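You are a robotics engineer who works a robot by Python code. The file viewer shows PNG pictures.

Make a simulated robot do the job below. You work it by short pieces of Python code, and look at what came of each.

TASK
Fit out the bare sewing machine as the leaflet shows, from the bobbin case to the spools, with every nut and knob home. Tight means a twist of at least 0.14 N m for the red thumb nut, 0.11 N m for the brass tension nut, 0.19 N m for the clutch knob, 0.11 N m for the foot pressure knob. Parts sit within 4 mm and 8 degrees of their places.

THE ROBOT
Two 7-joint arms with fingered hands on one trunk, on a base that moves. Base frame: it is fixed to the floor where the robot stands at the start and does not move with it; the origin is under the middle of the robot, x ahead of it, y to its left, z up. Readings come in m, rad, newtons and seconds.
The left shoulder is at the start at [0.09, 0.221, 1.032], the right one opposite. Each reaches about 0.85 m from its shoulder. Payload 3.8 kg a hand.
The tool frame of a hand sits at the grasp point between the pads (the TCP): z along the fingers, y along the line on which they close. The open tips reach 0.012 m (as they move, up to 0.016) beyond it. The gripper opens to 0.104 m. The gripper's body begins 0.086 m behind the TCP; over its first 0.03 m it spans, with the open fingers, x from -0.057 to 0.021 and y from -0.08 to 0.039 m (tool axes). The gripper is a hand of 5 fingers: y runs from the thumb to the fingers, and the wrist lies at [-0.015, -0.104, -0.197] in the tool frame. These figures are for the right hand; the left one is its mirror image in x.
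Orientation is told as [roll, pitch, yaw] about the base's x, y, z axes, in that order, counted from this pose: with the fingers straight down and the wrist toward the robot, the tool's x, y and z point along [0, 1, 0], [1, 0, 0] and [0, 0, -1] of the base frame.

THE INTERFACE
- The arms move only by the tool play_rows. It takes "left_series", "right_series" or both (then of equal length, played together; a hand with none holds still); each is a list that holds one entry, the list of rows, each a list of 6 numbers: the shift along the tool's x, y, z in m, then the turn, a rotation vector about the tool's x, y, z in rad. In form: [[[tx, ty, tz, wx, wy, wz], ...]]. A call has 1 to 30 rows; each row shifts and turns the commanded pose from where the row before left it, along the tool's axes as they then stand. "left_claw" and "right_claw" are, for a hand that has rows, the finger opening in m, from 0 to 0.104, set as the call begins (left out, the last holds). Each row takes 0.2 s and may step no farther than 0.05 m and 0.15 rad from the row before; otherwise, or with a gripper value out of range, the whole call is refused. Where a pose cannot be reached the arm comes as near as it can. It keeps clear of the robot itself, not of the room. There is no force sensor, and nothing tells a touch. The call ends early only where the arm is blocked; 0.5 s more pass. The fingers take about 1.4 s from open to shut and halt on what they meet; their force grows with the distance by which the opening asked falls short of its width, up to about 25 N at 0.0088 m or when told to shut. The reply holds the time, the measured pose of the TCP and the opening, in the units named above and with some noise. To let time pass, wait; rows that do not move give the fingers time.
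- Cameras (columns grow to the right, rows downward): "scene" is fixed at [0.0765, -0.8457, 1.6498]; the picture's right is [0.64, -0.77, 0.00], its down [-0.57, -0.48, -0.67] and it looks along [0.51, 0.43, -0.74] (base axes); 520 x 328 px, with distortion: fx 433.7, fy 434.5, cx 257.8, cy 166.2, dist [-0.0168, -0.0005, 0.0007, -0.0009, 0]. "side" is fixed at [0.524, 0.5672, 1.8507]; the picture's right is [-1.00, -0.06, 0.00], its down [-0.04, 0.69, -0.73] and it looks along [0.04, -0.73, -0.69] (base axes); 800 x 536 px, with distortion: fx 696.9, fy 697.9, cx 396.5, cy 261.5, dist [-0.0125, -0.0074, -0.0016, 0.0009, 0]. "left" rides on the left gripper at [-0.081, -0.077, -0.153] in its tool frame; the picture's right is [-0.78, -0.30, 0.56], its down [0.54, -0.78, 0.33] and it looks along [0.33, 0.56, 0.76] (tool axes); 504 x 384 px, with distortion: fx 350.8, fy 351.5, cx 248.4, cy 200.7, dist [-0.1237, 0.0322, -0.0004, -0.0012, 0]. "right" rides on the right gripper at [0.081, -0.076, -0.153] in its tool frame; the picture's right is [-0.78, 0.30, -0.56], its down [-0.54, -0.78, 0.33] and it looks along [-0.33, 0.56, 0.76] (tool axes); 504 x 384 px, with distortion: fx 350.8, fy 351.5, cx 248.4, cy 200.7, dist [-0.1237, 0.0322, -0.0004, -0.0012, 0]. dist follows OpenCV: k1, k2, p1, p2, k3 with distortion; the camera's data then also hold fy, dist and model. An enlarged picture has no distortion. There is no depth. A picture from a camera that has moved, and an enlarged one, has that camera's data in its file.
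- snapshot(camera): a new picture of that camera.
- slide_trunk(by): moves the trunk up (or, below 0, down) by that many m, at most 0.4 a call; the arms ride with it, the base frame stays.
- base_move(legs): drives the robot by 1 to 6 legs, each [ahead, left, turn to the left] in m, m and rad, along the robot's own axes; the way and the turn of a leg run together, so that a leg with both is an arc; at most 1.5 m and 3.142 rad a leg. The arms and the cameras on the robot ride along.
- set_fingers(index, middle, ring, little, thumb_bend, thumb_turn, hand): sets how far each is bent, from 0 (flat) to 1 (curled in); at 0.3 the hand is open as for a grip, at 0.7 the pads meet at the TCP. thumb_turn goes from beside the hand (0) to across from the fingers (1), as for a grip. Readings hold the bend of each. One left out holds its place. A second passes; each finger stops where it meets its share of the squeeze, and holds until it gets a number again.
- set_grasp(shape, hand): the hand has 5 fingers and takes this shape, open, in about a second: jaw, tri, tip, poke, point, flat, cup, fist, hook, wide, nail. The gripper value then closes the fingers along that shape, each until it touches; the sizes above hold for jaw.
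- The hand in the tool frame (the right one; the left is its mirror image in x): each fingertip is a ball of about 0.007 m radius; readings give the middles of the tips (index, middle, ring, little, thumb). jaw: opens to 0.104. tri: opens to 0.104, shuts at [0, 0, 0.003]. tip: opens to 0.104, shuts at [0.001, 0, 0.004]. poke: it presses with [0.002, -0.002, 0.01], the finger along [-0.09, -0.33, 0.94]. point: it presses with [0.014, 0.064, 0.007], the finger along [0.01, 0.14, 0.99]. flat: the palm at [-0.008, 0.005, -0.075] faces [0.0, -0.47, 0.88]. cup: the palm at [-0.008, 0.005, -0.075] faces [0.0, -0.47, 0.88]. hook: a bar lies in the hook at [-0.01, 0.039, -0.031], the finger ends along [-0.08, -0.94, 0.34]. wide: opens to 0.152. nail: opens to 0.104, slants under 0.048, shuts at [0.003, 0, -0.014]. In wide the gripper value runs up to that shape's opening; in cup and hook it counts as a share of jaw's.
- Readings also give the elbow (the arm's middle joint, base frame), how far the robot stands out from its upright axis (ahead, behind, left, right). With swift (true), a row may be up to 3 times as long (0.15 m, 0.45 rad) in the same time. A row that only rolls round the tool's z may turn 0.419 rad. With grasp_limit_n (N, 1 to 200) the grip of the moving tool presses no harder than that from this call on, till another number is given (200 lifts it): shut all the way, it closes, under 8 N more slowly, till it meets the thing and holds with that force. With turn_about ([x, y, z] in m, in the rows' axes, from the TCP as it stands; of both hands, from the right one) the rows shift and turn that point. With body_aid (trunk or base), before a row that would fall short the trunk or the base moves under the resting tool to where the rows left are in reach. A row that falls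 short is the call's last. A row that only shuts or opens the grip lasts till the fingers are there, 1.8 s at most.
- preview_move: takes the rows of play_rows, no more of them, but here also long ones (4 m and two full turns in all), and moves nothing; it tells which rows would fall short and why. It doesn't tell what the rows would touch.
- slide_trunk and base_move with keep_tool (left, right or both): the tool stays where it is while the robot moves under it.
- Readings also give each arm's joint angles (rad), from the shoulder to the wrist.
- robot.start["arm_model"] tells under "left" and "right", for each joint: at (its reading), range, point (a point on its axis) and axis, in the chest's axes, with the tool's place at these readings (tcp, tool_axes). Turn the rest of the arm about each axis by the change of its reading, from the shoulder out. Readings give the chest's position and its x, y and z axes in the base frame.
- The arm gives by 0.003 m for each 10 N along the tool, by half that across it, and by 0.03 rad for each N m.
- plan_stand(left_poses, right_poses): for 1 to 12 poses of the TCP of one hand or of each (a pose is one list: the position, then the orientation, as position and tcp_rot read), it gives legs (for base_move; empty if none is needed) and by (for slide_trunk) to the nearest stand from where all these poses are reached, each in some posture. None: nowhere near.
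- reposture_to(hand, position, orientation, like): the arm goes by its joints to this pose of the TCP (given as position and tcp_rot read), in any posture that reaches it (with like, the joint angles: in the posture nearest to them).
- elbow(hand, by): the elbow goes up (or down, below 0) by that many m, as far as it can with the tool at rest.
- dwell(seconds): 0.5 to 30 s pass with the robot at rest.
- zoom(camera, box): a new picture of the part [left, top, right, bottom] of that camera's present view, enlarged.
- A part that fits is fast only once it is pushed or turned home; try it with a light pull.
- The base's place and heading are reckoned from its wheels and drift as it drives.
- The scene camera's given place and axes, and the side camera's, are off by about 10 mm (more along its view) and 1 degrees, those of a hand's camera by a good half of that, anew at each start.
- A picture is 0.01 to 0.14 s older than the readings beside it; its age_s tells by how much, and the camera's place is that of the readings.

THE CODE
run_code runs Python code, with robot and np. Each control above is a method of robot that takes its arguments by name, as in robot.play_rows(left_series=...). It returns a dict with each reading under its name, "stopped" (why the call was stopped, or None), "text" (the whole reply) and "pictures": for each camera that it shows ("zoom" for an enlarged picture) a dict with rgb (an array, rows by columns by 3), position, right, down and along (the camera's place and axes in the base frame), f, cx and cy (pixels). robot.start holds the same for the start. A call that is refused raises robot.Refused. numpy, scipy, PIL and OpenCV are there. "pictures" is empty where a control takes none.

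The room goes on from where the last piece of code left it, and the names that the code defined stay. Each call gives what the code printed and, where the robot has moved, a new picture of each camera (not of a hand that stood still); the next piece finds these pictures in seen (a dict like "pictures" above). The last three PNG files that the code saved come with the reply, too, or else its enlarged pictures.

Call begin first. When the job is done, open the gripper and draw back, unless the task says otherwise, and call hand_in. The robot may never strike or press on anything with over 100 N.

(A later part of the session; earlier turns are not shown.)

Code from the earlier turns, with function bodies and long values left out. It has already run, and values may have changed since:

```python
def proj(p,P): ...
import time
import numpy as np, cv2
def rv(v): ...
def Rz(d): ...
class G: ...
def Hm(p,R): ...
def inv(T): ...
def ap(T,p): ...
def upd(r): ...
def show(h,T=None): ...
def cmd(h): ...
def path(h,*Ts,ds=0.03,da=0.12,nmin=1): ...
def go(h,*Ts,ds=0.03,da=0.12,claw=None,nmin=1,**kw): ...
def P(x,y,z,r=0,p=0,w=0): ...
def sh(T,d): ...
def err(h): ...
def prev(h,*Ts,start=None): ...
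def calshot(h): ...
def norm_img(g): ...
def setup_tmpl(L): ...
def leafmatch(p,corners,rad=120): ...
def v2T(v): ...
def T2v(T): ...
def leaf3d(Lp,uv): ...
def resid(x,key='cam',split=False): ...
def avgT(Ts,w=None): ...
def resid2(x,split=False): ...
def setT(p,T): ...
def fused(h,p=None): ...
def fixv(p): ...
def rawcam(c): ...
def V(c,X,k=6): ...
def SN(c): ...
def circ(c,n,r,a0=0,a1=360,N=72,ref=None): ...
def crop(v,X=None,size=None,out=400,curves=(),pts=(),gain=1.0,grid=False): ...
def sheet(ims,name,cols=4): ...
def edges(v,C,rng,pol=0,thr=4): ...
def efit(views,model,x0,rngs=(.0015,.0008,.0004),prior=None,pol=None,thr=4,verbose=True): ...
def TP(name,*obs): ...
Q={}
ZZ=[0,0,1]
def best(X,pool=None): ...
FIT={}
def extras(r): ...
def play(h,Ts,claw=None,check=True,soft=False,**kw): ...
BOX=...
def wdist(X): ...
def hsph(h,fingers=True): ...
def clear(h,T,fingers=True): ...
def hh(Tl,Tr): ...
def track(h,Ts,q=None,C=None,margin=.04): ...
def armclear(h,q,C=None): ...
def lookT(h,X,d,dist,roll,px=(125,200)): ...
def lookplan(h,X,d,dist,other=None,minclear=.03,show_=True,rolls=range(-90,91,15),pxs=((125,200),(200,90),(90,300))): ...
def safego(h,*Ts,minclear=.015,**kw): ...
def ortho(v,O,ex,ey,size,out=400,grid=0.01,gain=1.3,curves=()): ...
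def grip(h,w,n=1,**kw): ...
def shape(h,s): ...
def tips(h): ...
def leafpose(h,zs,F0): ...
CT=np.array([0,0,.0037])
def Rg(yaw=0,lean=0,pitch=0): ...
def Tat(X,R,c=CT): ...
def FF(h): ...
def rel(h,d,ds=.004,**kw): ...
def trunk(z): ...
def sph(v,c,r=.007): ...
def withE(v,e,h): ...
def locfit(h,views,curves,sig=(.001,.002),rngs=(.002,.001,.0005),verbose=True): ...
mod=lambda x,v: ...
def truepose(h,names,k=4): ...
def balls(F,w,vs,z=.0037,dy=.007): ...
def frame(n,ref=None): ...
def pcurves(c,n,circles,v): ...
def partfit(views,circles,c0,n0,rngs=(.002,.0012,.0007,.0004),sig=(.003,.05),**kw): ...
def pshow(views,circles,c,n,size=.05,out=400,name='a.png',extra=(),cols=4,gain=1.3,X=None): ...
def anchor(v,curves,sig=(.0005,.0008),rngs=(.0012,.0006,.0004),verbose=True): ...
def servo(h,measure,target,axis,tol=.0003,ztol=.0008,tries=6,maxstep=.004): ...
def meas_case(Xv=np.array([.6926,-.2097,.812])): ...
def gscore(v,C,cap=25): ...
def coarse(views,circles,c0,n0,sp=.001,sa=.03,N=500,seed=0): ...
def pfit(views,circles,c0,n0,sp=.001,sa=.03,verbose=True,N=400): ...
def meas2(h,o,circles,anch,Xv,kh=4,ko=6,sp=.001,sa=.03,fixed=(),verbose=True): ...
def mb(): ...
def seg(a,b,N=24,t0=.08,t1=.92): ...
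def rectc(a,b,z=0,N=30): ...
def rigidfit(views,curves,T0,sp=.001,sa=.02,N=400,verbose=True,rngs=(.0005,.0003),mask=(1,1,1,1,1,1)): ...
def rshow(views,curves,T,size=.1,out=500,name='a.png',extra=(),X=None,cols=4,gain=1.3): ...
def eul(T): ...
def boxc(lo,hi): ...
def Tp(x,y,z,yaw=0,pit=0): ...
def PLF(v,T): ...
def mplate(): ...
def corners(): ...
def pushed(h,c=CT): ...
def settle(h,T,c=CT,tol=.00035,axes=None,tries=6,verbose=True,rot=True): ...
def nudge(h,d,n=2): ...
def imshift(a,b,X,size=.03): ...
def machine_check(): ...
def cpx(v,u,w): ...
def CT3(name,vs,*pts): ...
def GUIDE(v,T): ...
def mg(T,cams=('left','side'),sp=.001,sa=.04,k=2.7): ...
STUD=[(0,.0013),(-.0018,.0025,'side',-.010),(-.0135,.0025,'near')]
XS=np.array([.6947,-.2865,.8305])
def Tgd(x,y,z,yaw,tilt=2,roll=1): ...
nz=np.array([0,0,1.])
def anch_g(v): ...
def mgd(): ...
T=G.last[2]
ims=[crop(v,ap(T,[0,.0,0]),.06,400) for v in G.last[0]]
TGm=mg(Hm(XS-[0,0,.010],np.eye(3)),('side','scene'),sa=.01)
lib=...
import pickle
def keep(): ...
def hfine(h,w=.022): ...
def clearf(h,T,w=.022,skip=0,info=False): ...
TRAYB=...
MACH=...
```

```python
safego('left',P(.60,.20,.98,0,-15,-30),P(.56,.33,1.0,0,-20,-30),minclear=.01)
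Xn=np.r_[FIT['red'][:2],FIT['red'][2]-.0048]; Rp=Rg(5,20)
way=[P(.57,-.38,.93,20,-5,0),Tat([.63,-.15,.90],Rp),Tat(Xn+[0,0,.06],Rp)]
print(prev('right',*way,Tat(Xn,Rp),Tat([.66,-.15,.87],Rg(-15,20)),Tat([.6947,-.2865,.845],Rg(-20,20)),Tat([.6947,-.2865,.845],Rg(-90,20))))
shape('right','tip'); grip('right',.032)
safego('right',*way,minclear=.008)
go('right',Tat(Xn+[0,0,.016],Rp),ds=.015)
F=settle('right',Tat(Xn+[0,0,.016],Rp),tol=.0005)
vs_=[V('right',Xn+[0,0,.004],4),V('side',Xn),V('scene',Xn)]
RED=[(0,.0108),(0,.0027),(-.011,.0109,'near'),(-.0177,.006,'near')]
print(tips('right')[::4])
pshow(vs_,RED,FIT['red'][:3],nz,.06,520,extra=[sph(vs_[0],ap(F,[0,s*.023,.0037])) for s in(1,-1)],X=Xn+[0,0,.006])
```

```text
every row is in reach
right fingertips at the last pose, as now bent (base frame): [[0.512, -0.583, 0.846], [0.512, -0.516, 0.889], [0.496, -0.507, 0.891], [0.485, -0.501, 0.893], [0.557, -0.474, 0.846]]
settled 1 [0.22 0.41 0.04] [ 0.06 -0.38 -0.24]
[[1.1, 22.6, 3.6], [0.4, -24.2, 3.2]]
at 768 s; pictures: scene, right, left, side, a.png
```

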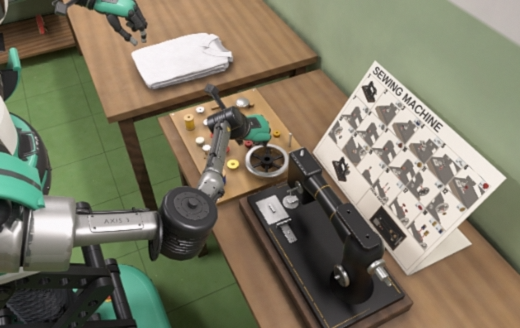

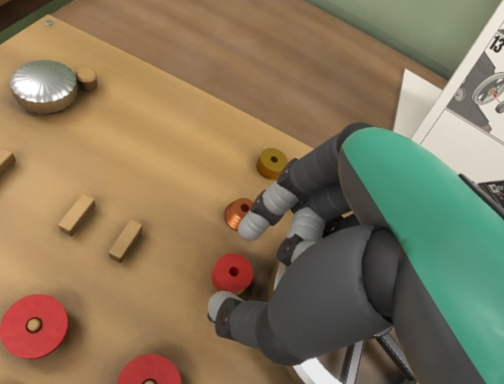

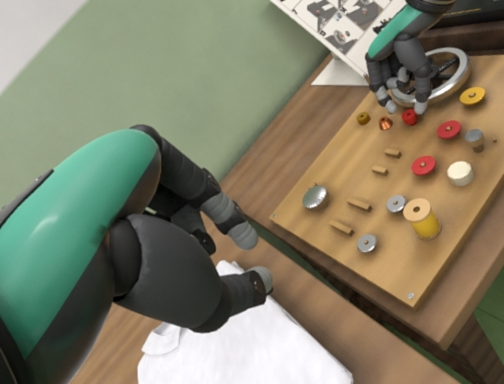

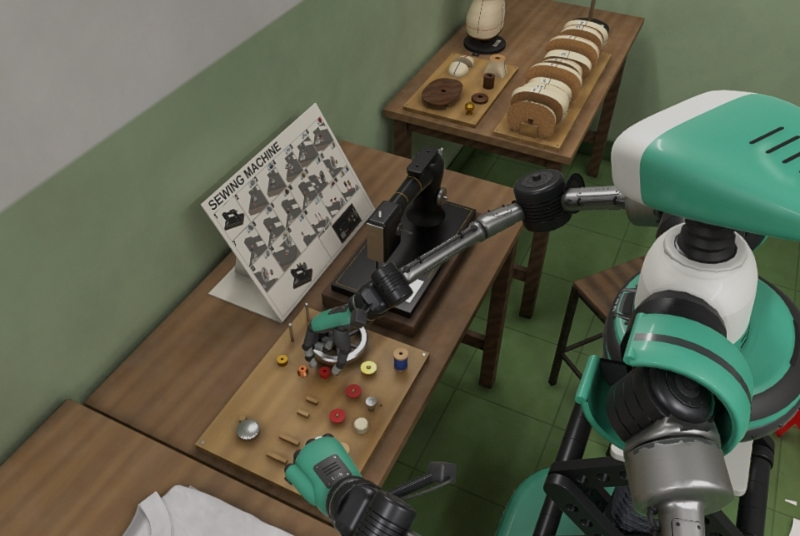

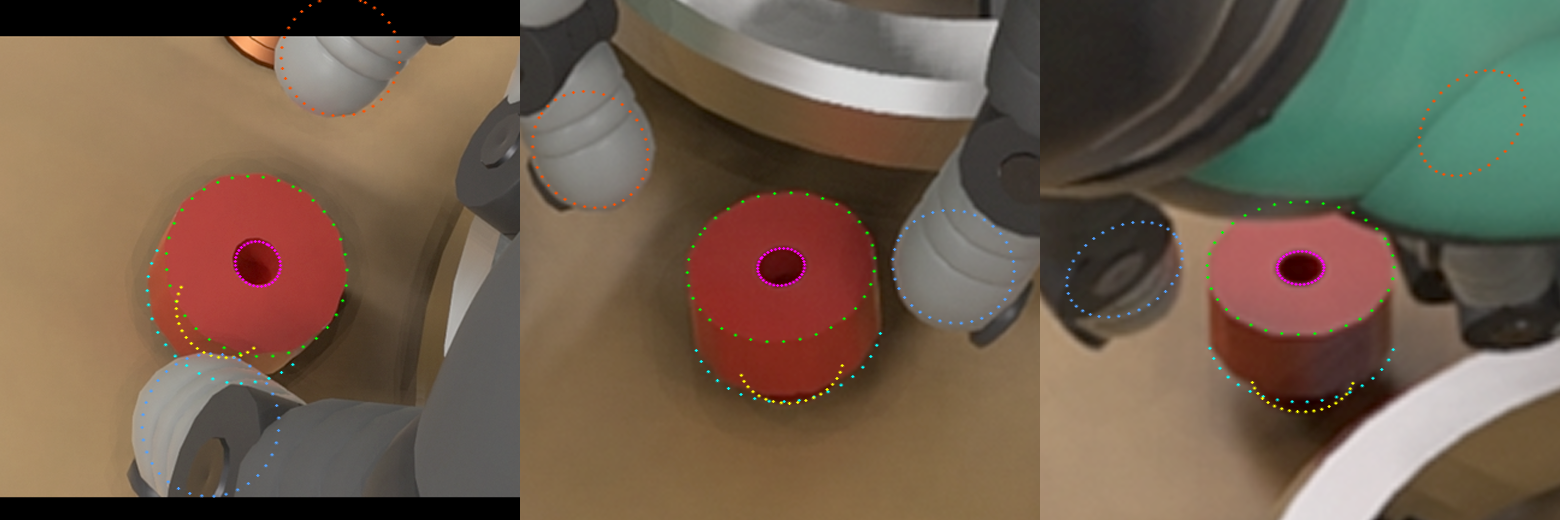

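```python
CR_=np.array([.0007,-.0003,.0035])
RED=[(0,.0108),(0,.0027),(-.0102,.0109,'near'),(-.0177,.006,'near')]
rel('right',[0,0,-.015],ds=.006)
settle('right',Tat(Xn,Rp,CR_),c=CR_,tol=.0004)
r=grip('right',0.0,grasp_limit_n=7); print(r['right_grip_width'],tips('right')[::4])
rel('right',[0,0,.012],ds=.003); print(G.r['right_grip_width'])
c0=FIT['red'][:3]+[0,0,.012]
vs_=[V('right',c0,5),V('side',c0),V('left',c0,6)]
c,n=pfit(vs_,RED,c0,ZZ,sp=.001,sa=.04); print(c-c0,n)
G.ch=ap(inv(vs_[0]['F']),c); G.nh=vs_[0]['F'][:3,:3].T@n; print(G.ch,G.nh)
pshow(vs_,RED,c,n,.05,450)
def Tn_(X,yaw,lean=20,nrm=ZZ):
    R=Rg(yaw,lean); a=R@G.nh; w=np.cross(a,nrm); R=rv(w)@R
    return Hm(np.array(X)-R@G.ch,R)
rel('right',[0,0,.045],ds=.01)
Th=Tn_(XS+[0,0,.0177+.012],-35)
way=[Tn_([.67,-.10,.86],-10),Tn_([.665,-.2865,.862],-35),Th]
print(min(clearf('right',t,.022,.03) for t in path('right',*way)))
go('right',*way,ds=.018,da=.07); print(G.r['right_grip_width'],err('right'))
T=lookplan('left',XS+[0,0,.008],[.55,-.75,-.35],.33)
```

```text
settled 4 [-0.36  0.09 -0.25] [ 0.03 -0.33 -0.23]
0.0217 [[-0.4, 15.8, 3.0], [-0.4, -16.6, 2.2]]
0.0217
  fit [ 0.7467  0.0379  0.8038  0.0003 -0.0001] [(105, 167, 0.1), (18, 107, 0.37), (94, 181, 0.14)]
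[-0.0003 -0.     -0.0005] [-0.0135  0.0049  0.9999]
[ 0.0016  0.0004 -0.0012] [ 0.3478 -0.0068 -0.9375]
0.003380080449962816
0.0215 (array([ 3.2, -0.4, -0. ]), array([ 0.13, -0.29,  0.04]))
look [0.061 0.07  0.128 0.358] (45, (125, 200)) left p=[ 0.6713 -0.1354  0.9055] rpy=[  5.1 -43.6 -61.9]
at 780 s; pictures: scene, right, side, a.png
```

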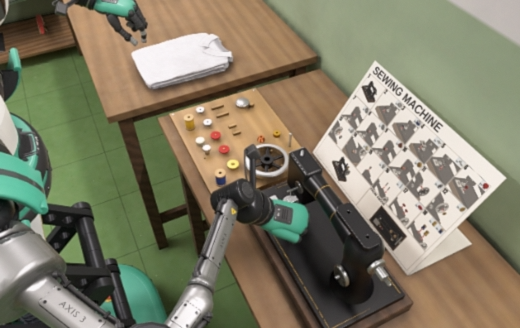

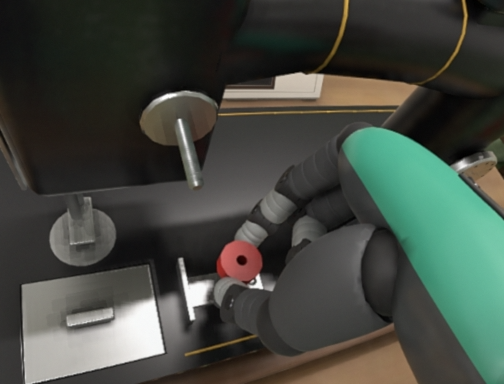

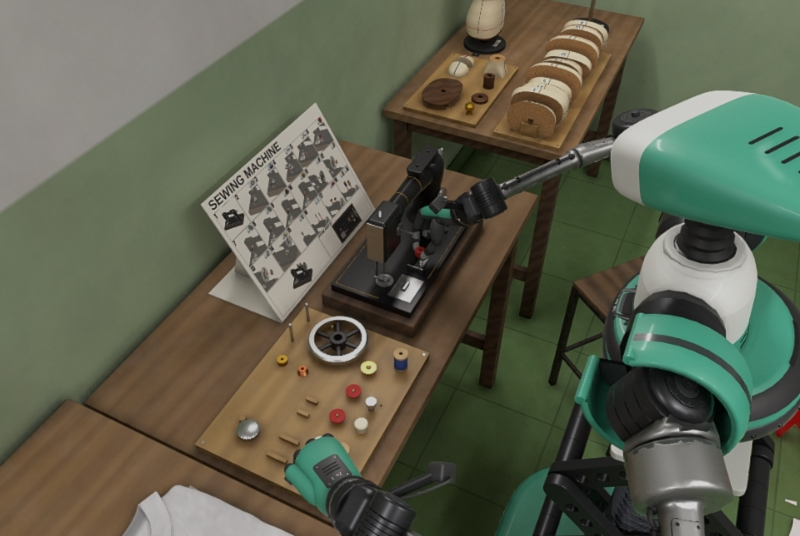

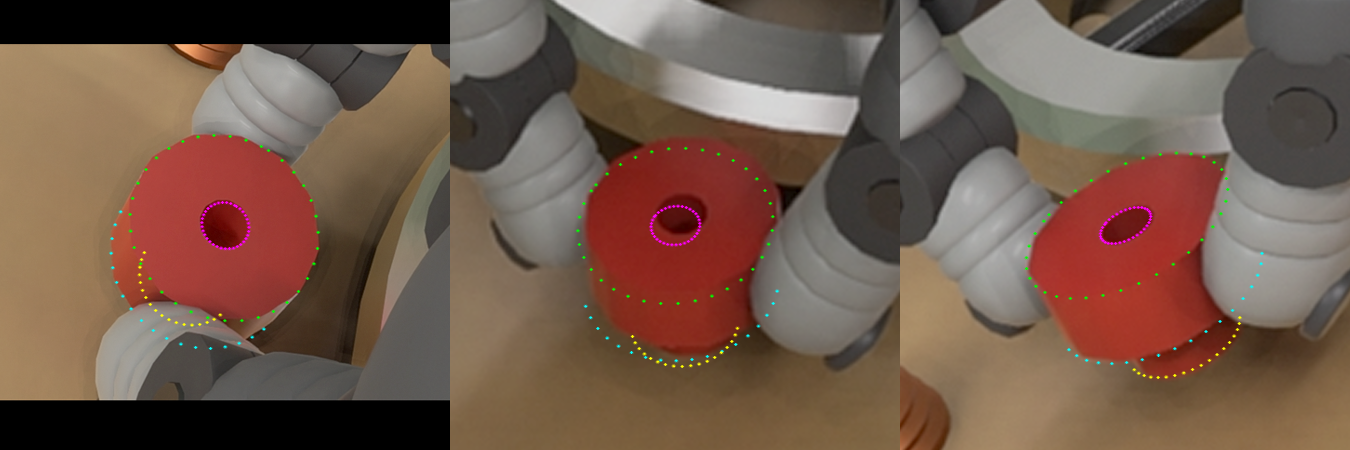

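```python
T=lookplan('left',XS+[0,0,.008],[.5,-.8,-.33],.37,other=Tn_(XS+[0,0,.017],-80))
print([round(hh(T,Tn_(XS+[0,0,.017],y)),3) for y in(-20,-50,-80,-95)])
safego('left',P(.60,.12,.97,0,-30,-45),T)
upd(robot.dwell(seconds=.5))
guidec=[ap(Hm(XS-[0,0,.0102],Rz(-.6)),C) for C in GUIDE(rawcam('left'),Hm(XS,np.eye(3)))]
def mred(show_=False,cams=('side',)):
    F=FF('right'); c0=ap(F,G.ch); X=c0-[0,0,.012]
    vs_=[V('right',X,4.5),V('left',X,6)]+[V(c,X) for c in cams]
    vs_[1]=anchor(vs_[1],fencec+pcurves(XS,nz,[(0,.0013),(-.002,.0026,'side',-.004)],vs_[1]),verbose=show_)
    vs_[0]=anchor(vs_[0],fencec,verbose=show_)
    c,n=pfit(vs_,RED,ap(vs_[0]['F'],G.ch),vs_[0]['F'][:3,:3]@G.nh,sp=.0008,sa=.025,verbose=show_)
    G.ch=ap(inv(vs_[0]['F']),c); G.nh=vs_[0]['F'][:3,:3].T@n; G.last=(vs_,RED,c,n); print('  nut foot',np.round((c-.0177*n-XS)*1000,2),'n',n)
    return c-.0177*n
TGm=rigidfit([V('side',XS),V('left',XS,6)],GUIDE,Hm(XS-[0,0,.0102],Rz(-.6)),sp=.0004,sa=.01,mask=(1,1,1,0,0,1)); print(TGm[:3,3]-XS,eul(TGm))
fencec=[ap(TGm,seg((-.0178,y,.0118),(.0178,y,.0118))) for y in(.0243,.0267)]+[ap(TGm,seg((s*.0178,.0267,-.003),(s*.0178,.0267,.0118))) for s in(1,-1)]
f=mred(True)
pshow(*G.last,.07,520,extra=fencec+pcurves(XS,nz,STUD,G.last[0][1]),X=XS+[0,0.004,.012])
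```

```text
look [0.059 0.071 0.18  0.599] (60, (200, 90)) left p=[ 0.6678 -0.0762  0.89  ] rpy=[ 25.8 -19.3 -79.8] 
[np.float64(0.12), np.float64(0.097), np.float64(0.071), np.float64(0.047)]
  fit [ 0.0001 -0.0003 -0.0001  0.      0.     -0.0001] [(96, 220, 0.18), (127, 205, 0.09)]
[ 0.0008 -0.0004 -0.0107] [ 0.    0.   -0.66]
  loc [-0.05  0.16 -0.11] [-0.15  0.    0.  ] [(122, 165)]
  loc [-0.   -0.56 -0.  ] [-0.  0.  0.] [(31, 31)]
  fit [ 0.6966 -0.2871  0.8608  0.0002  0.0002] [(117, 177, 0.1), (130, 176, 0.04), (65, 180, 0.23)]
  nut foot [ 1.82 -0.49 12.56] n [ 0.0041 -0.0071  1.    ]
at 784 s; pictures: scene, left, side, a.png
```

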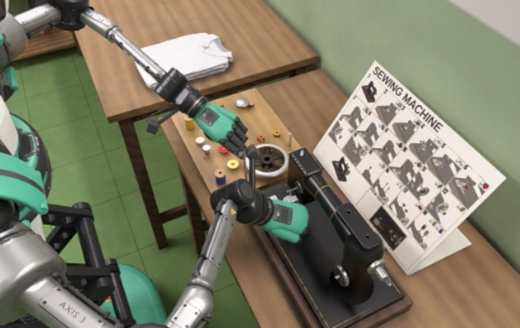

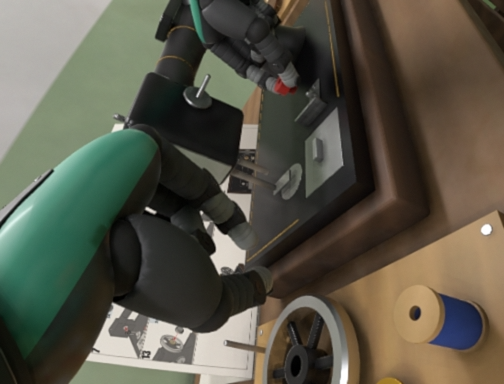

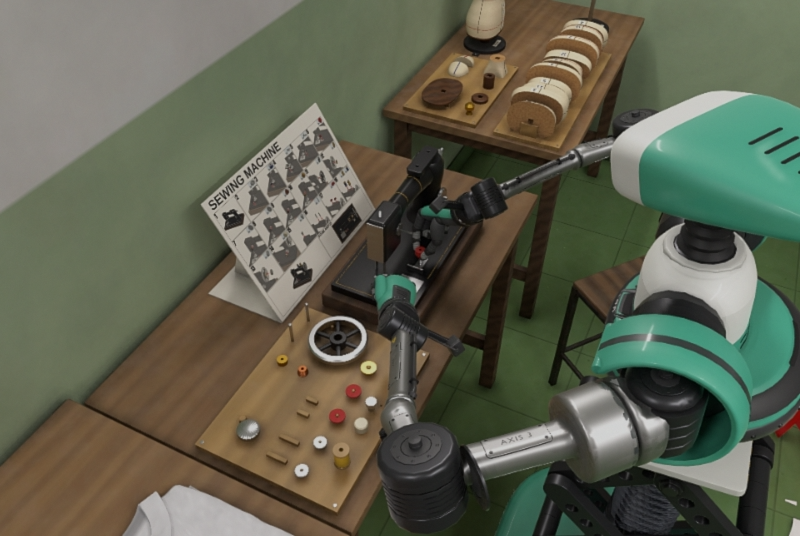

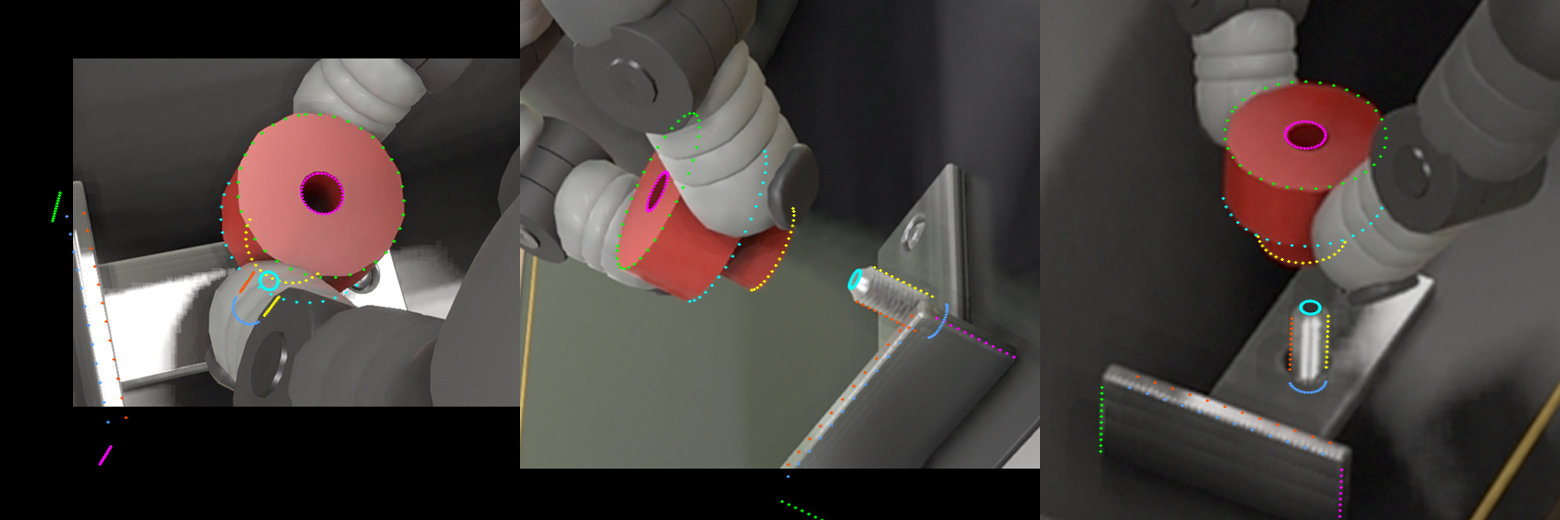

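```python
def turned(T,X,axis,deg,adv=0):
    axis=np.array(axis,float); R=rv(axis*np.radians(deg)); X=np.array(X)
    return Hm(X+R@(T[:3,3]-X)+axis*adv,R@T[:3,:3])
tgt=XS+[0,0,.0015]
T=turned(sh(cmd('right'),tgt-f+[0,0,.001]),XS,ZZ,10)
go('right',T,ds=.004,da=.06)
def mred(show_=False,cams=('side',)):
    F=FF('right'); c0=ap(F,G.ch); X=c0-[0,0,.010]
    vs_=[V('right',X,4.5),V('left',X,6)]+[V(c,X) for c in cams]
    vs_[1]=anchor(vs_[1],fencec+2*pcurves(XS,nz,[(-.002,.0026,'side',-.005)],vs_[1]),verbose=show_)
    c,n=pfit(vs_,RED,ap(vs_[0]['F'],G.ch),vs_[0]['F'][:3,:3]@G.nh,sp=.0008,sa=.025,verbose=show_)
    G.ch=ap(inv(vs_[0]['F']),c); G.nh=vs_[0]['F'][:3,:3].T@n; G.last=(vs_,RED,c,n); print('  nut foot',np.round((c-.0177*n-XS)*1000,2),'n',n,'inhand',np.round(G.ch*1000,1))
    return c-.0177*n
f=servo('right',mred,tgt,ZZ,tol=.00035)
def row(size=.05,out=400,X=None): 
    vs_,cs,c,n=G.last; return [crop(v,c-n*.008 if X is None else X,size,out,pcurves(c,n,cs,v),gain=1.3) for v in vs_]
ims=row()
rel('right',np.r_[(tgt-f)[:2],-.004],ds=.0013); f=mred(); print(err('right'),tips('right')[::4]); ims+=row()
sheet(ims,'a.png',3)
```

```text
nut foot [-0.16 -0.05  2.61] n [ 0.0007 -0.0036  1.    ] inhand [ 2.4  0.2 -2.2]
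  servo 0 [-0.16 -0.05  1.11]
  nut foot [-1.69  1.86  1.71] n [ 0.0088 -0.0047  1.    ] inhand [ 2.6 -0.3 -2.8]
  servo 1 [-1.69  1.86  0.21]
  nut foot [ 0.32 -1.19  1.78] n [ 0.0074 -0.006   1.    ] inhand [ 1.8  0.1 -1.8]
  servo 2 [ 0.32 -1.19  0.28]
  nut foot [0.06 0.24 1.51] n [ 0.008  -0.0053  1.    ] inhand [ 2.3  0.2 -2.1]
  servo 3 [0.06 0.24 0.01]
  nut foot [ 0.49 -0.14 -2.56] n [ 0.0104 -0.0036  0.9999] inhand [ 2.2  0.3 -1.9]
(array([ 1.1, -1.3,  0.1]), array([-0.13, -0.25,  0.02])) [[-0.4, 15.8, 3.0], [-0.4, -16.6, 2.2]]
at 788 s; pictures: scene, right, side, a.png
```

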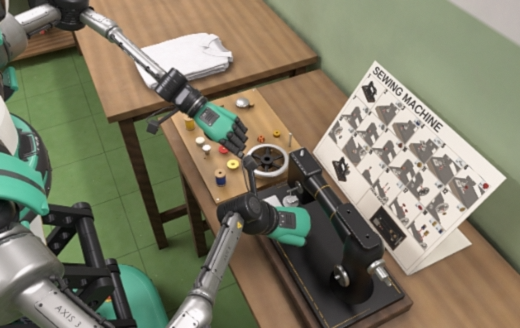

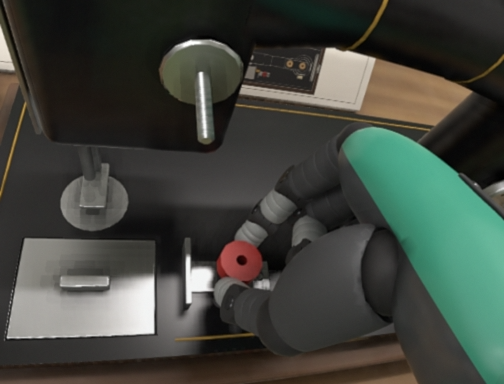

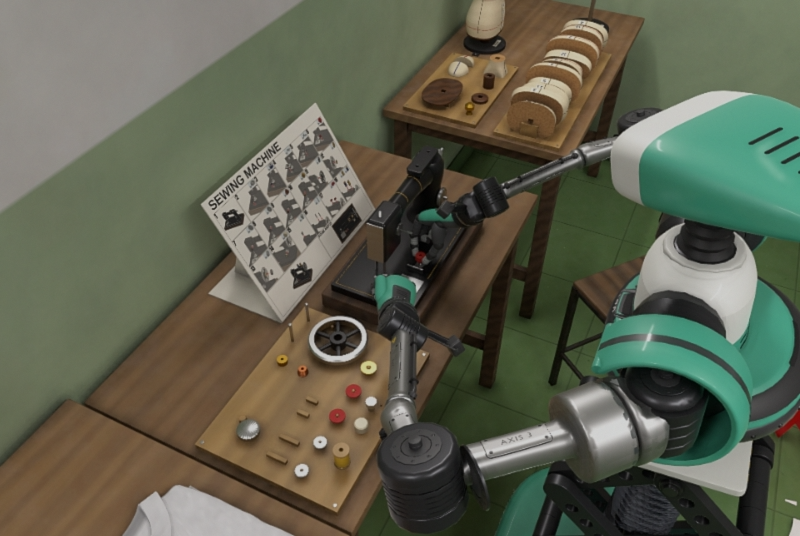

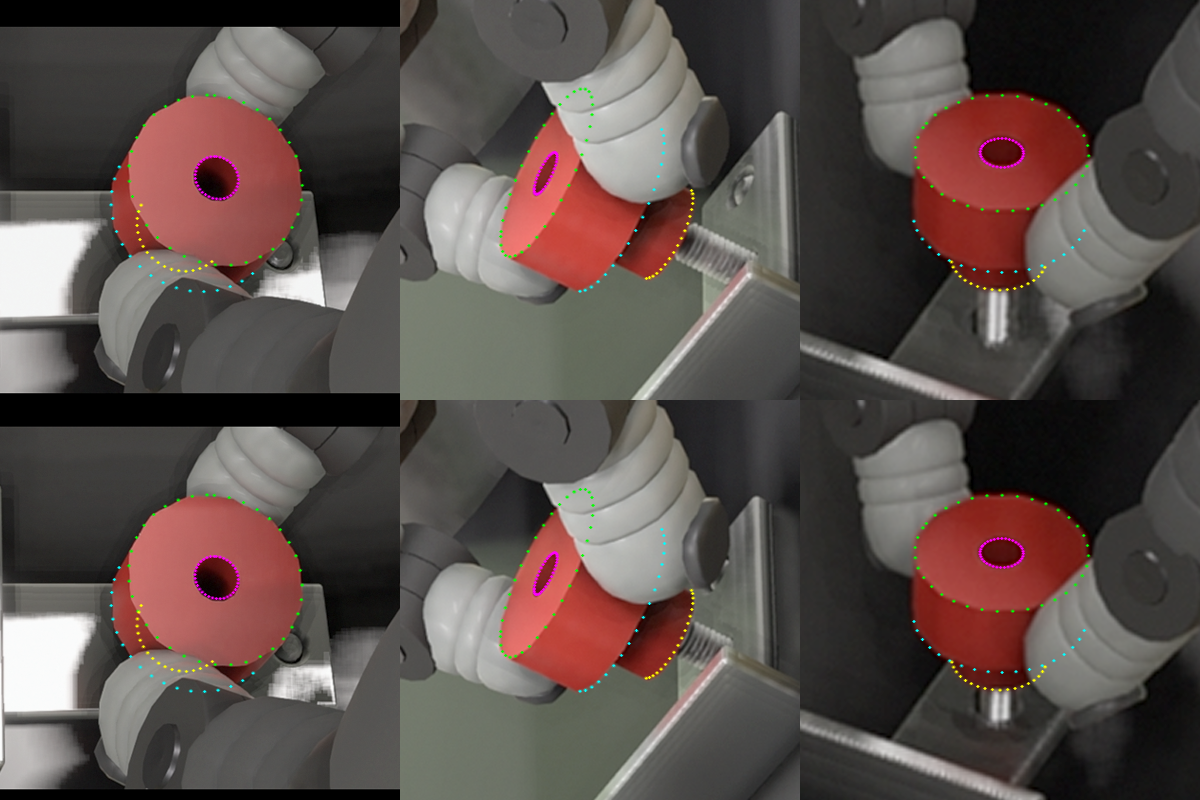

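```python
z0=f[2]
for k in range(5):
    rel('right',np.r_[.5*(XS-f)[:2],-.0015],ds=.001); f=mred(); print(err('right'),tips('right')[::4])
    if z0-f[2]<.0005 and k>0: break
    z0=f[2]
sheet(row(),'a.png',3)
```

```text
nut foot [ 0.82 -0.47 -4.49] n [0.0228 0.0131 0.9997] inhand [ 2.2  0.2 -1.9]
(array([ 3.1, -1.1, -0.3]), array([-0.13, -0.25,  0.02])) [[-0.4, 15.8, 3.0], [-0.4, -16.6, 2.2]]
  nut foot [ 0.24 -0.15 -5.89] n [ 0.0105 -0.0035  0.9999] inhand [ 2.4 -0.1 -2.5]
(array([ 2.1, -1.2, -1. ]), array([-0.13, -0.25,  0.02])) [[-0.4, 15.8, 3.0], [-0.4, -16.6, 2.2]]
  nut foot [-0.03  0.19 -7.25] n [0.0175 0.0064 0.9998] inhand [ 2.1  0.1 -2. ]
(array([ 2. , -0.5, -1.1]), array([-0.13, -0.25,  0.02])) [[-0.4, 15.8, 3.0], [-0.4, -16.6, 2.2]]
  nut foot [ 0.06 -0.33 -7.09] n [0.0041 0.0047 1.    ] inhand [ 1.8  0.4 -2.7]
(array([ 1.9, -0.2,  0.1]), array([-0.13, -0.25,  0.02])) [[-0.4, 15.8, 3.0], [-0.4, -16.6, 2.2]]
at 790 s; pictures: scene, right, side, a.png
```

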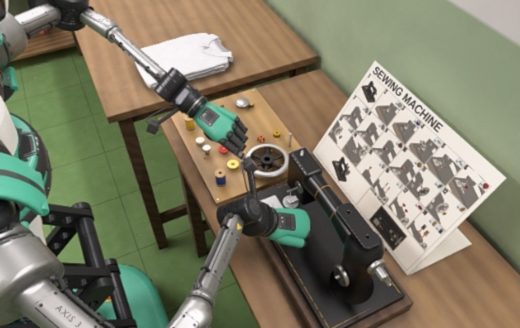

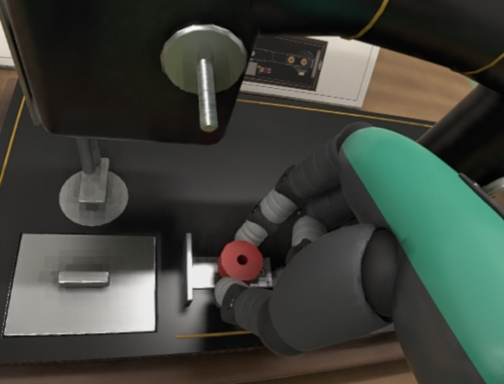

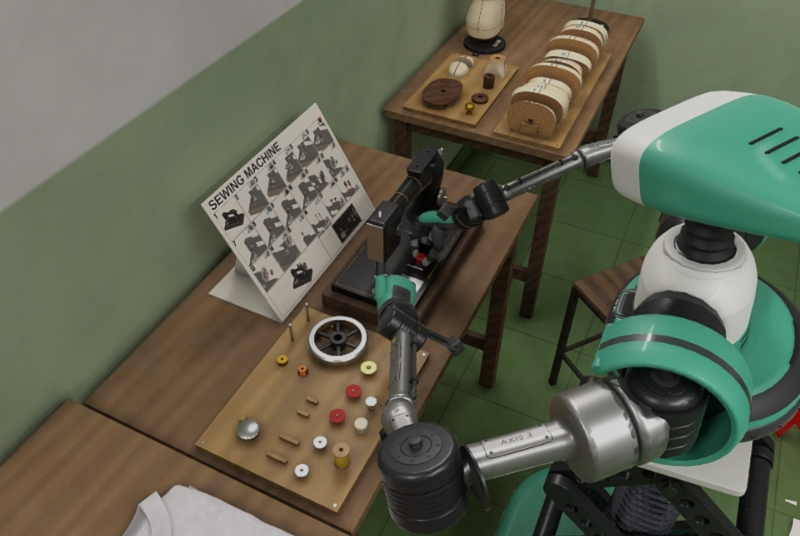

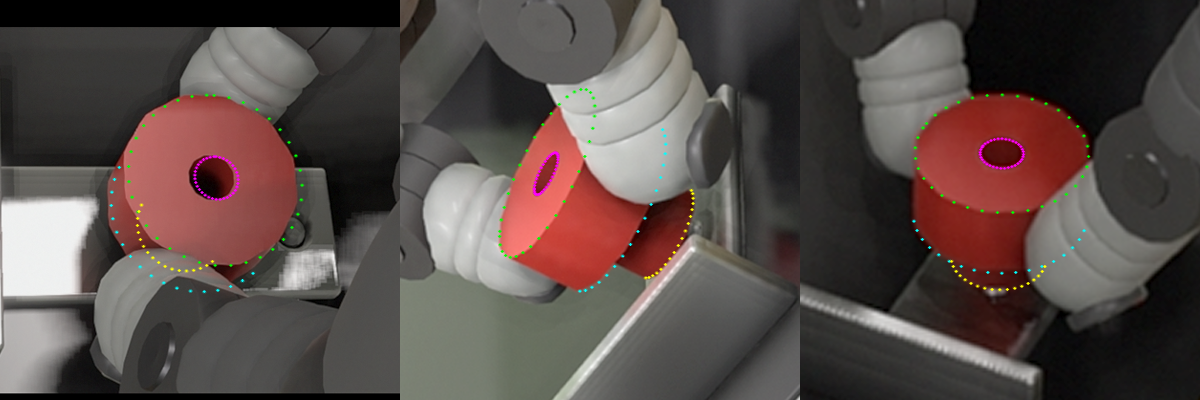

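```python
lib=r'''
def arc(T,X,axis,deg,adv=0,step=7): 
    n=max(1,int(np.ceil(abs(deg)/step))); return [turned(T,X,axis,deg*k/n,adv*k/n) for k in range(1,n+1)]
def turned(T,X,axis,deg,adv=0):
    axis=np.array(axis,float); R=rv(axis*np.radians(deg)); X=np.array(X)
    return Hm(X+R@(T[:3,3]-X)+axis*adv,R@T[:3,:3])
def polyang(v,c,n,r,N=12,ref=None):
    C=circ(c,n,r,0,360*(1-1/180),180,ref); p,nr,ok,sc=edges(v,C,.0007)
    q=proj(v,C); d=np.sum((p-q)*nr,1)*sc; t=np.radians(np.arange(180)*2.)
    ok&=abs(d-np.median(d[ok]))<.5
    A=np.c_[np.ones(180),np.cos(t),np.sin(t),np.cos(2*t),np.sin(2*t),np.cos(N*t),np.sin(N*t)][ok]
    x=np.linalg.lstsq(A,d[ok],rcond=None)[0]
    return round(float(np.degrees(np.arctan2(x[6],x[5]))/N%(360/N)),1),round(float(np.hypot(x[5],x[6])),3)
'''
open('lib21.py','w').write(lib); exec(lib)
DOWN=np.array([0,0,-1.])
print(polyang(G.last[0][0],G.last[2],nz,.0108),polyang(G.last[0][2],G.last[2],nz,.0108),show('right'))
Xc=ap(cmd('right'),G.ch); T0=cmd('right')
play('right',arc(T0,Xc,DOWN,37,.0003)); f=mred(); print(err('right'),tips('right')[::4],polyang(G.last[0][0],G.last[2],nz,.0108))
ims=row()
rel('right',[0,0,.003],ds=.001); f=mred(); print(err('right'),tips('right')[::4]); ims+=row()
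rel('right',[0,0,-.002],ds=.001); f=mred()
sheet(ims,'a.png',3)
```

```text
(20.4, 0.069) (13.0, 0.081) right p=[ 0.6942 -0.2878  0.8375] rpy=[ 20.3   0.1 -25. ] w=0.0217 q=[ 1.17  1.13 -1.42  1.96  0.58 -0.96  1.69]
  nut foot [ 1.22 -1.16 -7.77] n [-0.0052  0.0141  0.9999] inhand [ 2.3  0.9 -2.1]
(array([ 2.1, -0.1,  0.7]), array([-0.04, -0.52,  0.  ])) [[-0.4, 15.8, 3.0], [-0.3, -14.8, 1.6]] (6.2, 0.11)
  nut foot [ 0.93 -0.28 -7.49] n [-0.0057 -0.009   0.9999] inhand [ 2.5  0.6 -1.5]
(array([ 1.9,  0.2, -2.1]), array([-0.06, -0.34,  0.23])) [[-0.4, 15.8, 3.0], [0.7, -16.4, 1.4]]
  nut foot [ 0.8  -0.04 -7.53] n [ 0.0024 -0.0081  1.    ] inhand [ 2.2  0.4 -1.8]
at 793 s; pictures: scene, right, side, a.png
```

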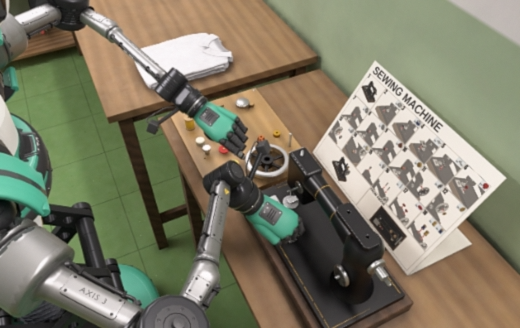

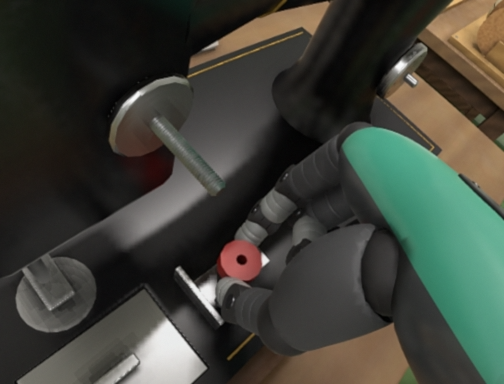

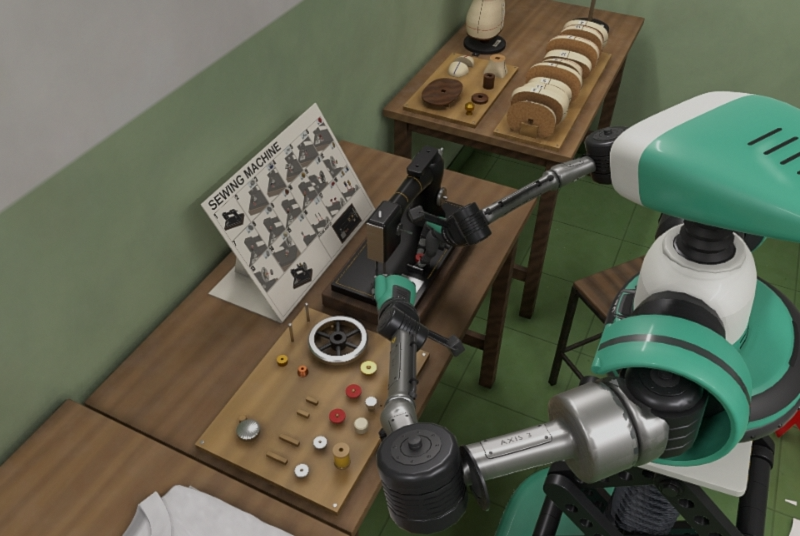

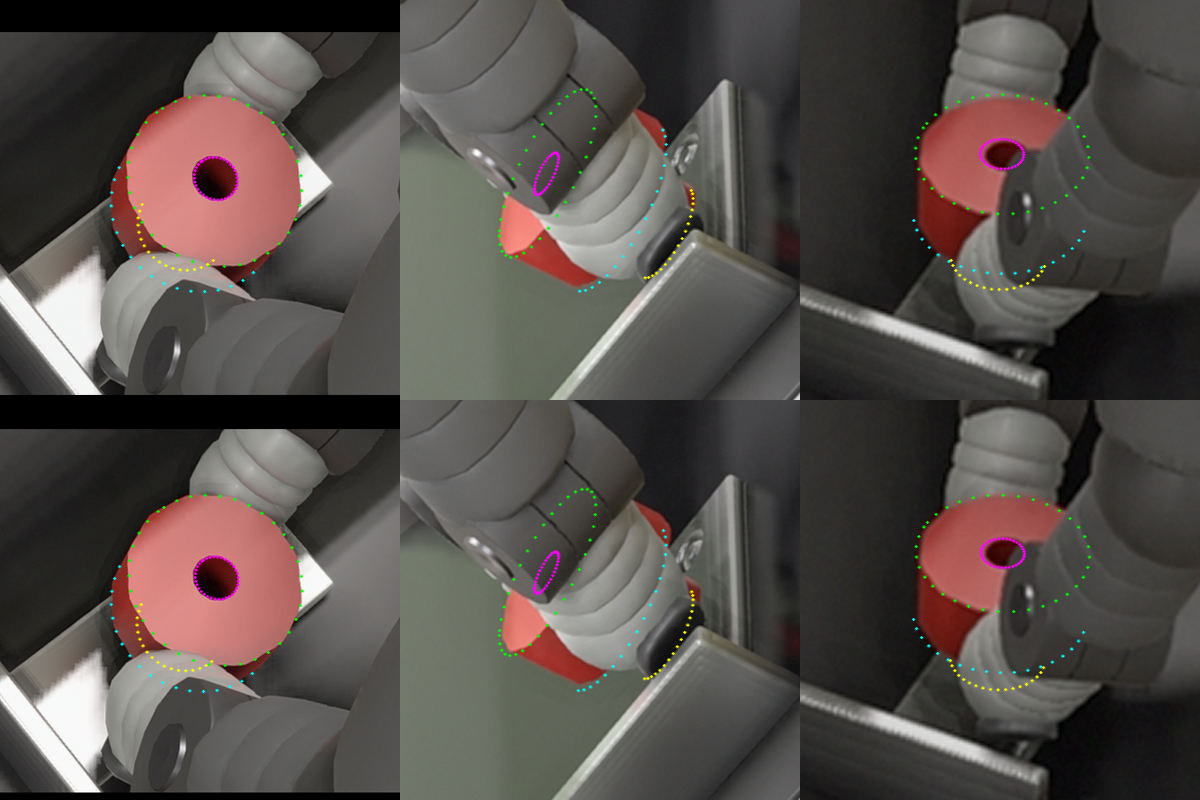

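```python
def nut_h(zg):
    X=np.r_[XS[:2],zg]; vs_=[V('side',X)]
    x=efit(vs_,lambda x,v:pcurves(x,nz,RED[:3],v),X,rngs=(.0008,.0005,.0003),prior=[.00015,.00003,.002],verbose=False); G.hv=vs_; return x
def inhand_ang(h,c,n,r,N=12,k=6):
    v=V(h,c,k); x=efit([v],lambda x,v:[circ(x,n,r*.99)],c,rngs=(.0015,.0007),prior=[.001]*3,verbose=False)
    return polyang(v,x,n,r,N,ref=v['F'][:3,1]),v
ztop=f[2]+.0177
def red_stroke(force=7,deg=47,push=.0003,y0=-15):
    global ztop
    grip('right',.028)
    Xg=np.r_[XS[:2],ztop-.0042]; Ts=Tat(Xg,Rg(y0,20),CR_)
    Xc=ap(cmd('right'),CR_); cur=np.degrees(np.arctan2(cmd('right')[1,1],cmd('right')[0,1]))
    play('right',arc(cmd('right'),Xc,ZZ,y0-cur,0,8))
    settle('right',Ts,c=CR_,tol=.0005,tries=3,verbose=False)
    x=nut_h(ztop); ztop=x[2]
    grip('right',0.0,grasp_limit_n=force); w0=G.r['right_grip_width']
    a0,v0=inhand_ang('right',x,nz,.0108)
    play('right',arc(cmd('right'),ap(cmd('right'),CR_),DOWN,deg,push))
    a1,v1=inhand_ang('right',x,nz,.0108)
    print('top-XS',np.round((x-XS)*1000,2),'foot',round((ztop-.0177-XS[2])*1000,2),'w',w0,G.r['right_grip_width'],'ang',a0,a1,tips('right')[::4],err('right')[1])
    return [crop(v,x,.04,260) for v in (v0,v1)]
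ims=[]
for k in range(6): ims+=red_stroke()
sheet(ims,'a.png',6)
```

```text
top-XS [ 0.03  0.   10.88] foot -6.82 w 0.0182 0.018 ang (21.5, 0.102) (22.3, 0.089) [[-0.1, 16.0, 4.4], [-1.5, -15.1, 3.3]] [ 0.3  -0.67 -0.  ]
top-XS [-0.02 -0.   10.83] foot -6.87 w 0.0168 0.0166 ang (3.1, 0.134) (2.6, 0.134) [[1.0, 14.0, 3.6], [1.1, -16.4, 1.1]] [-0.02 -0.58  0.22]
top-XS [-0.01  0.   10.74] foot -6.96 w 0.015 0.0145 ang (18.9, 0.099) (18.4, 0.075) [[0.4, 15.5, 3.9], [0.1, -15.6, 2.9]] [ 0.03 -0.55 -0.23]
top-XS [-0.01  0.   10.63] foot -7.07 w 0.0182 0.0156 ang (0.4, 0.126) (30.0, 0.118) [[0.5, 14.2, 4.5], [-0.3, -15.7, 2.6]] [-0.16 -0.2  -0.17]
top-XS [ 0.01  0.   10.52] foot -7.18 w 0.014 0.0137 ang (13.7, 0.035) (19.7, 0.07) [[1.1, 15.2, 3.6], [-1.2, -16.3, 2.8]] [ 0.02 -0.17  0.17]
top-XS [ 0.03  0.   10.37] foot -7.33 w 0.0146 0.014 ang (28.6, 0.137) (29.8, 0.149) [[1.1, 15.0, 3.5], [-1.4, -14.9, 3.7]] [ 0.2  -0.27  0.35]
at 839 s; pictures: scene, right, side, a.png
```

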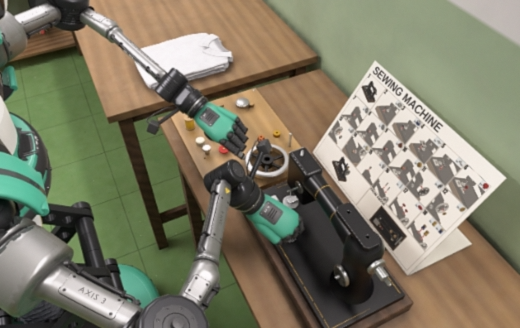

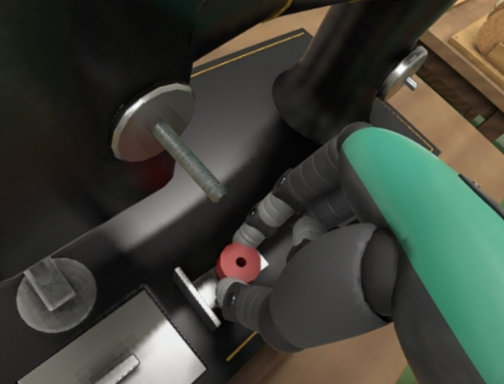

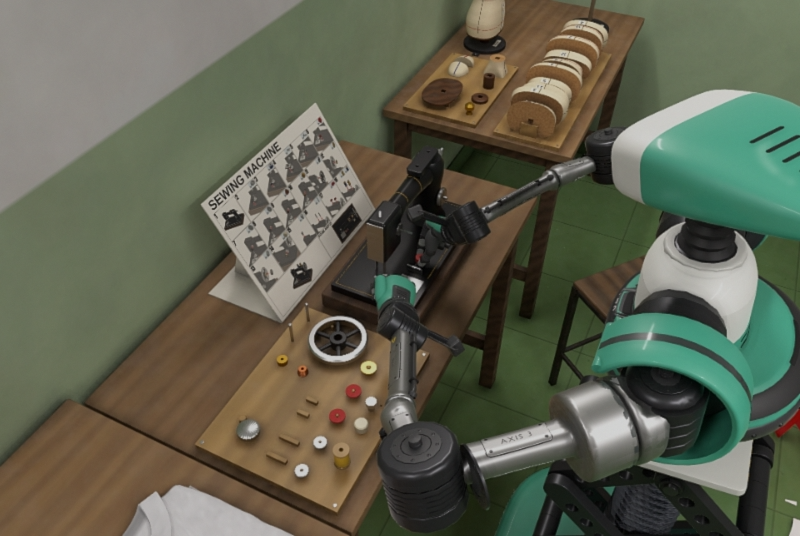

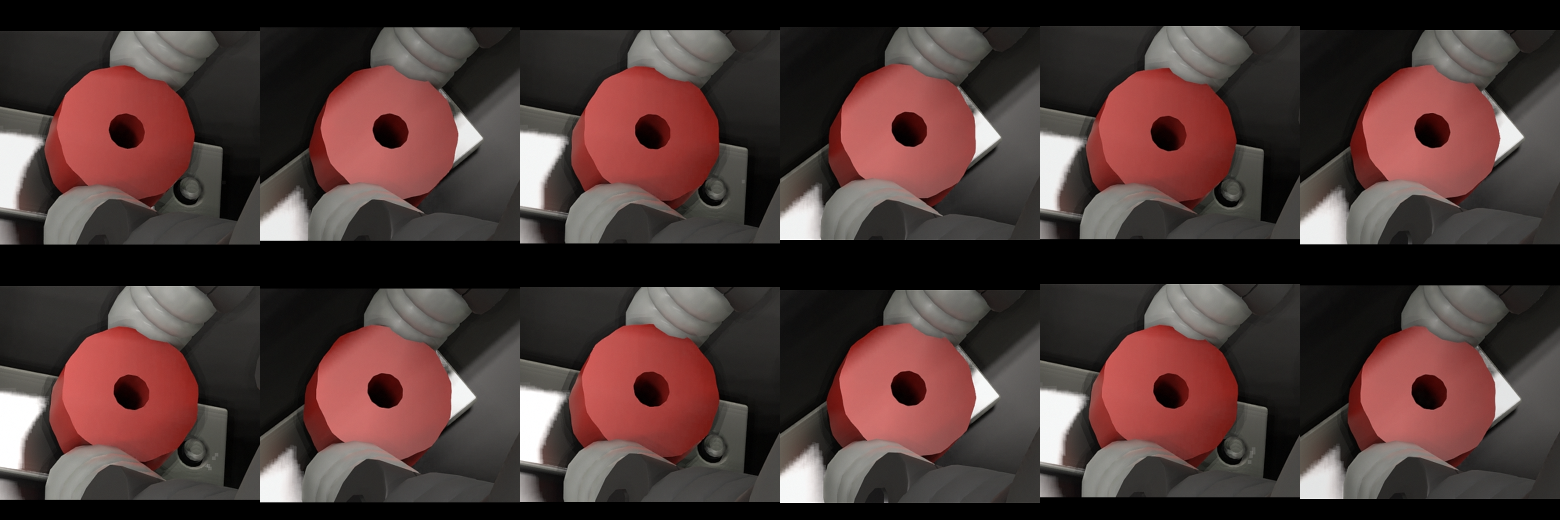

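```python
def red_stroke(force=7,deg=47,push=.0001,y0=-15,ang=True,dz=.0054):
    global ztop
    grip('right',.028)
    Xg=np.r_[XS[:2],ztop-dz]; Ts=Tat(Xg,Rg(y0,20),CR_)
    Xc=ap(cmd('right'),CR_); cur=np.degrees(np.arctan2(cmd('right')[1,1],cmd('right')[0,1]))
    play('right',arc(cmd('right'),Xc,ZZ,y0-cur,0,8))
    settle('right',Ts,c=CR_,tol=.0006,tries=2,verbose=False)
    x=nut_h(ztop); dzz=x[2]-ztop; ztop=x[2]
    grip('right',0.0,grasp_limit_n=force); w0=G.r['right_grip_width']
    if ang: a0,v0=inhand_ang('right',x,nz,.0108)
    play('right',arc(cmd('right'),ap(cmd('right'),CR_),DOWN,deg,push))
    if ang: a1,v1=inhand_ang('right',x,nz,.0108)
    print('foot',round((ztop-.0177-XS[2])*1000,2),'w',w0,G.r['right_grip_width'],(a0,a1) if ang else '',tips('right')[::4])
    G.dzz=dzz
    return [crop(v,x,.04,260) for v in (v0,v1)] if ang else []
t0=time.time(); ims=[]; st_=0
for k in range(22):
    ims+=red_stroke(ang=(k%8==0))
    st_=st_+1 if G.dzz>-.00003 else 0
    if st_>=2 or ztop-.0177-XS[2]<-.0096: break
sheet(ims,'a.png',6); print(time.time()-t0)
```

```text
foot -7.44 w 0.0172 0.018 ((13.4, 0.091), (17.2, 0.097)) [[1.0, 15.1, 3.5], [0.1, -16.2, 2.0]]
foot -7.54 w 0.0161 0.0157  [[-0.1, 15.0, 3.7], [-0.4, -15.4, 2.9]]
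settle: held up? [-0.0024 -0.0002 -0.0008] (array([4.8, 2.6, 4.3]), array([-0.36, -0.24,  0.56]))
Traceback (most recent call last):
  File "code87", line 18, in <module>
    ims+=red_stroke(ang=(k%8==0))
         ~~~~~~~~~~^^^^^^^^^^^^^^
  File "code87", line 7, in red_stroke
    settle('right',Ts,c=CR_,tol=.0006,tries=2,verbose=False)
    ~~~~~~^^^^^^^^^^^^^^^^^^^^^^^^^^^^^^^^^^^^^^^^^^^^^^^^^^
RuntimeError: far
at 858 s; pictures: scene, right, side, 1273_zoom.png, 1276_zoom.png, 1285_zoom.png
```

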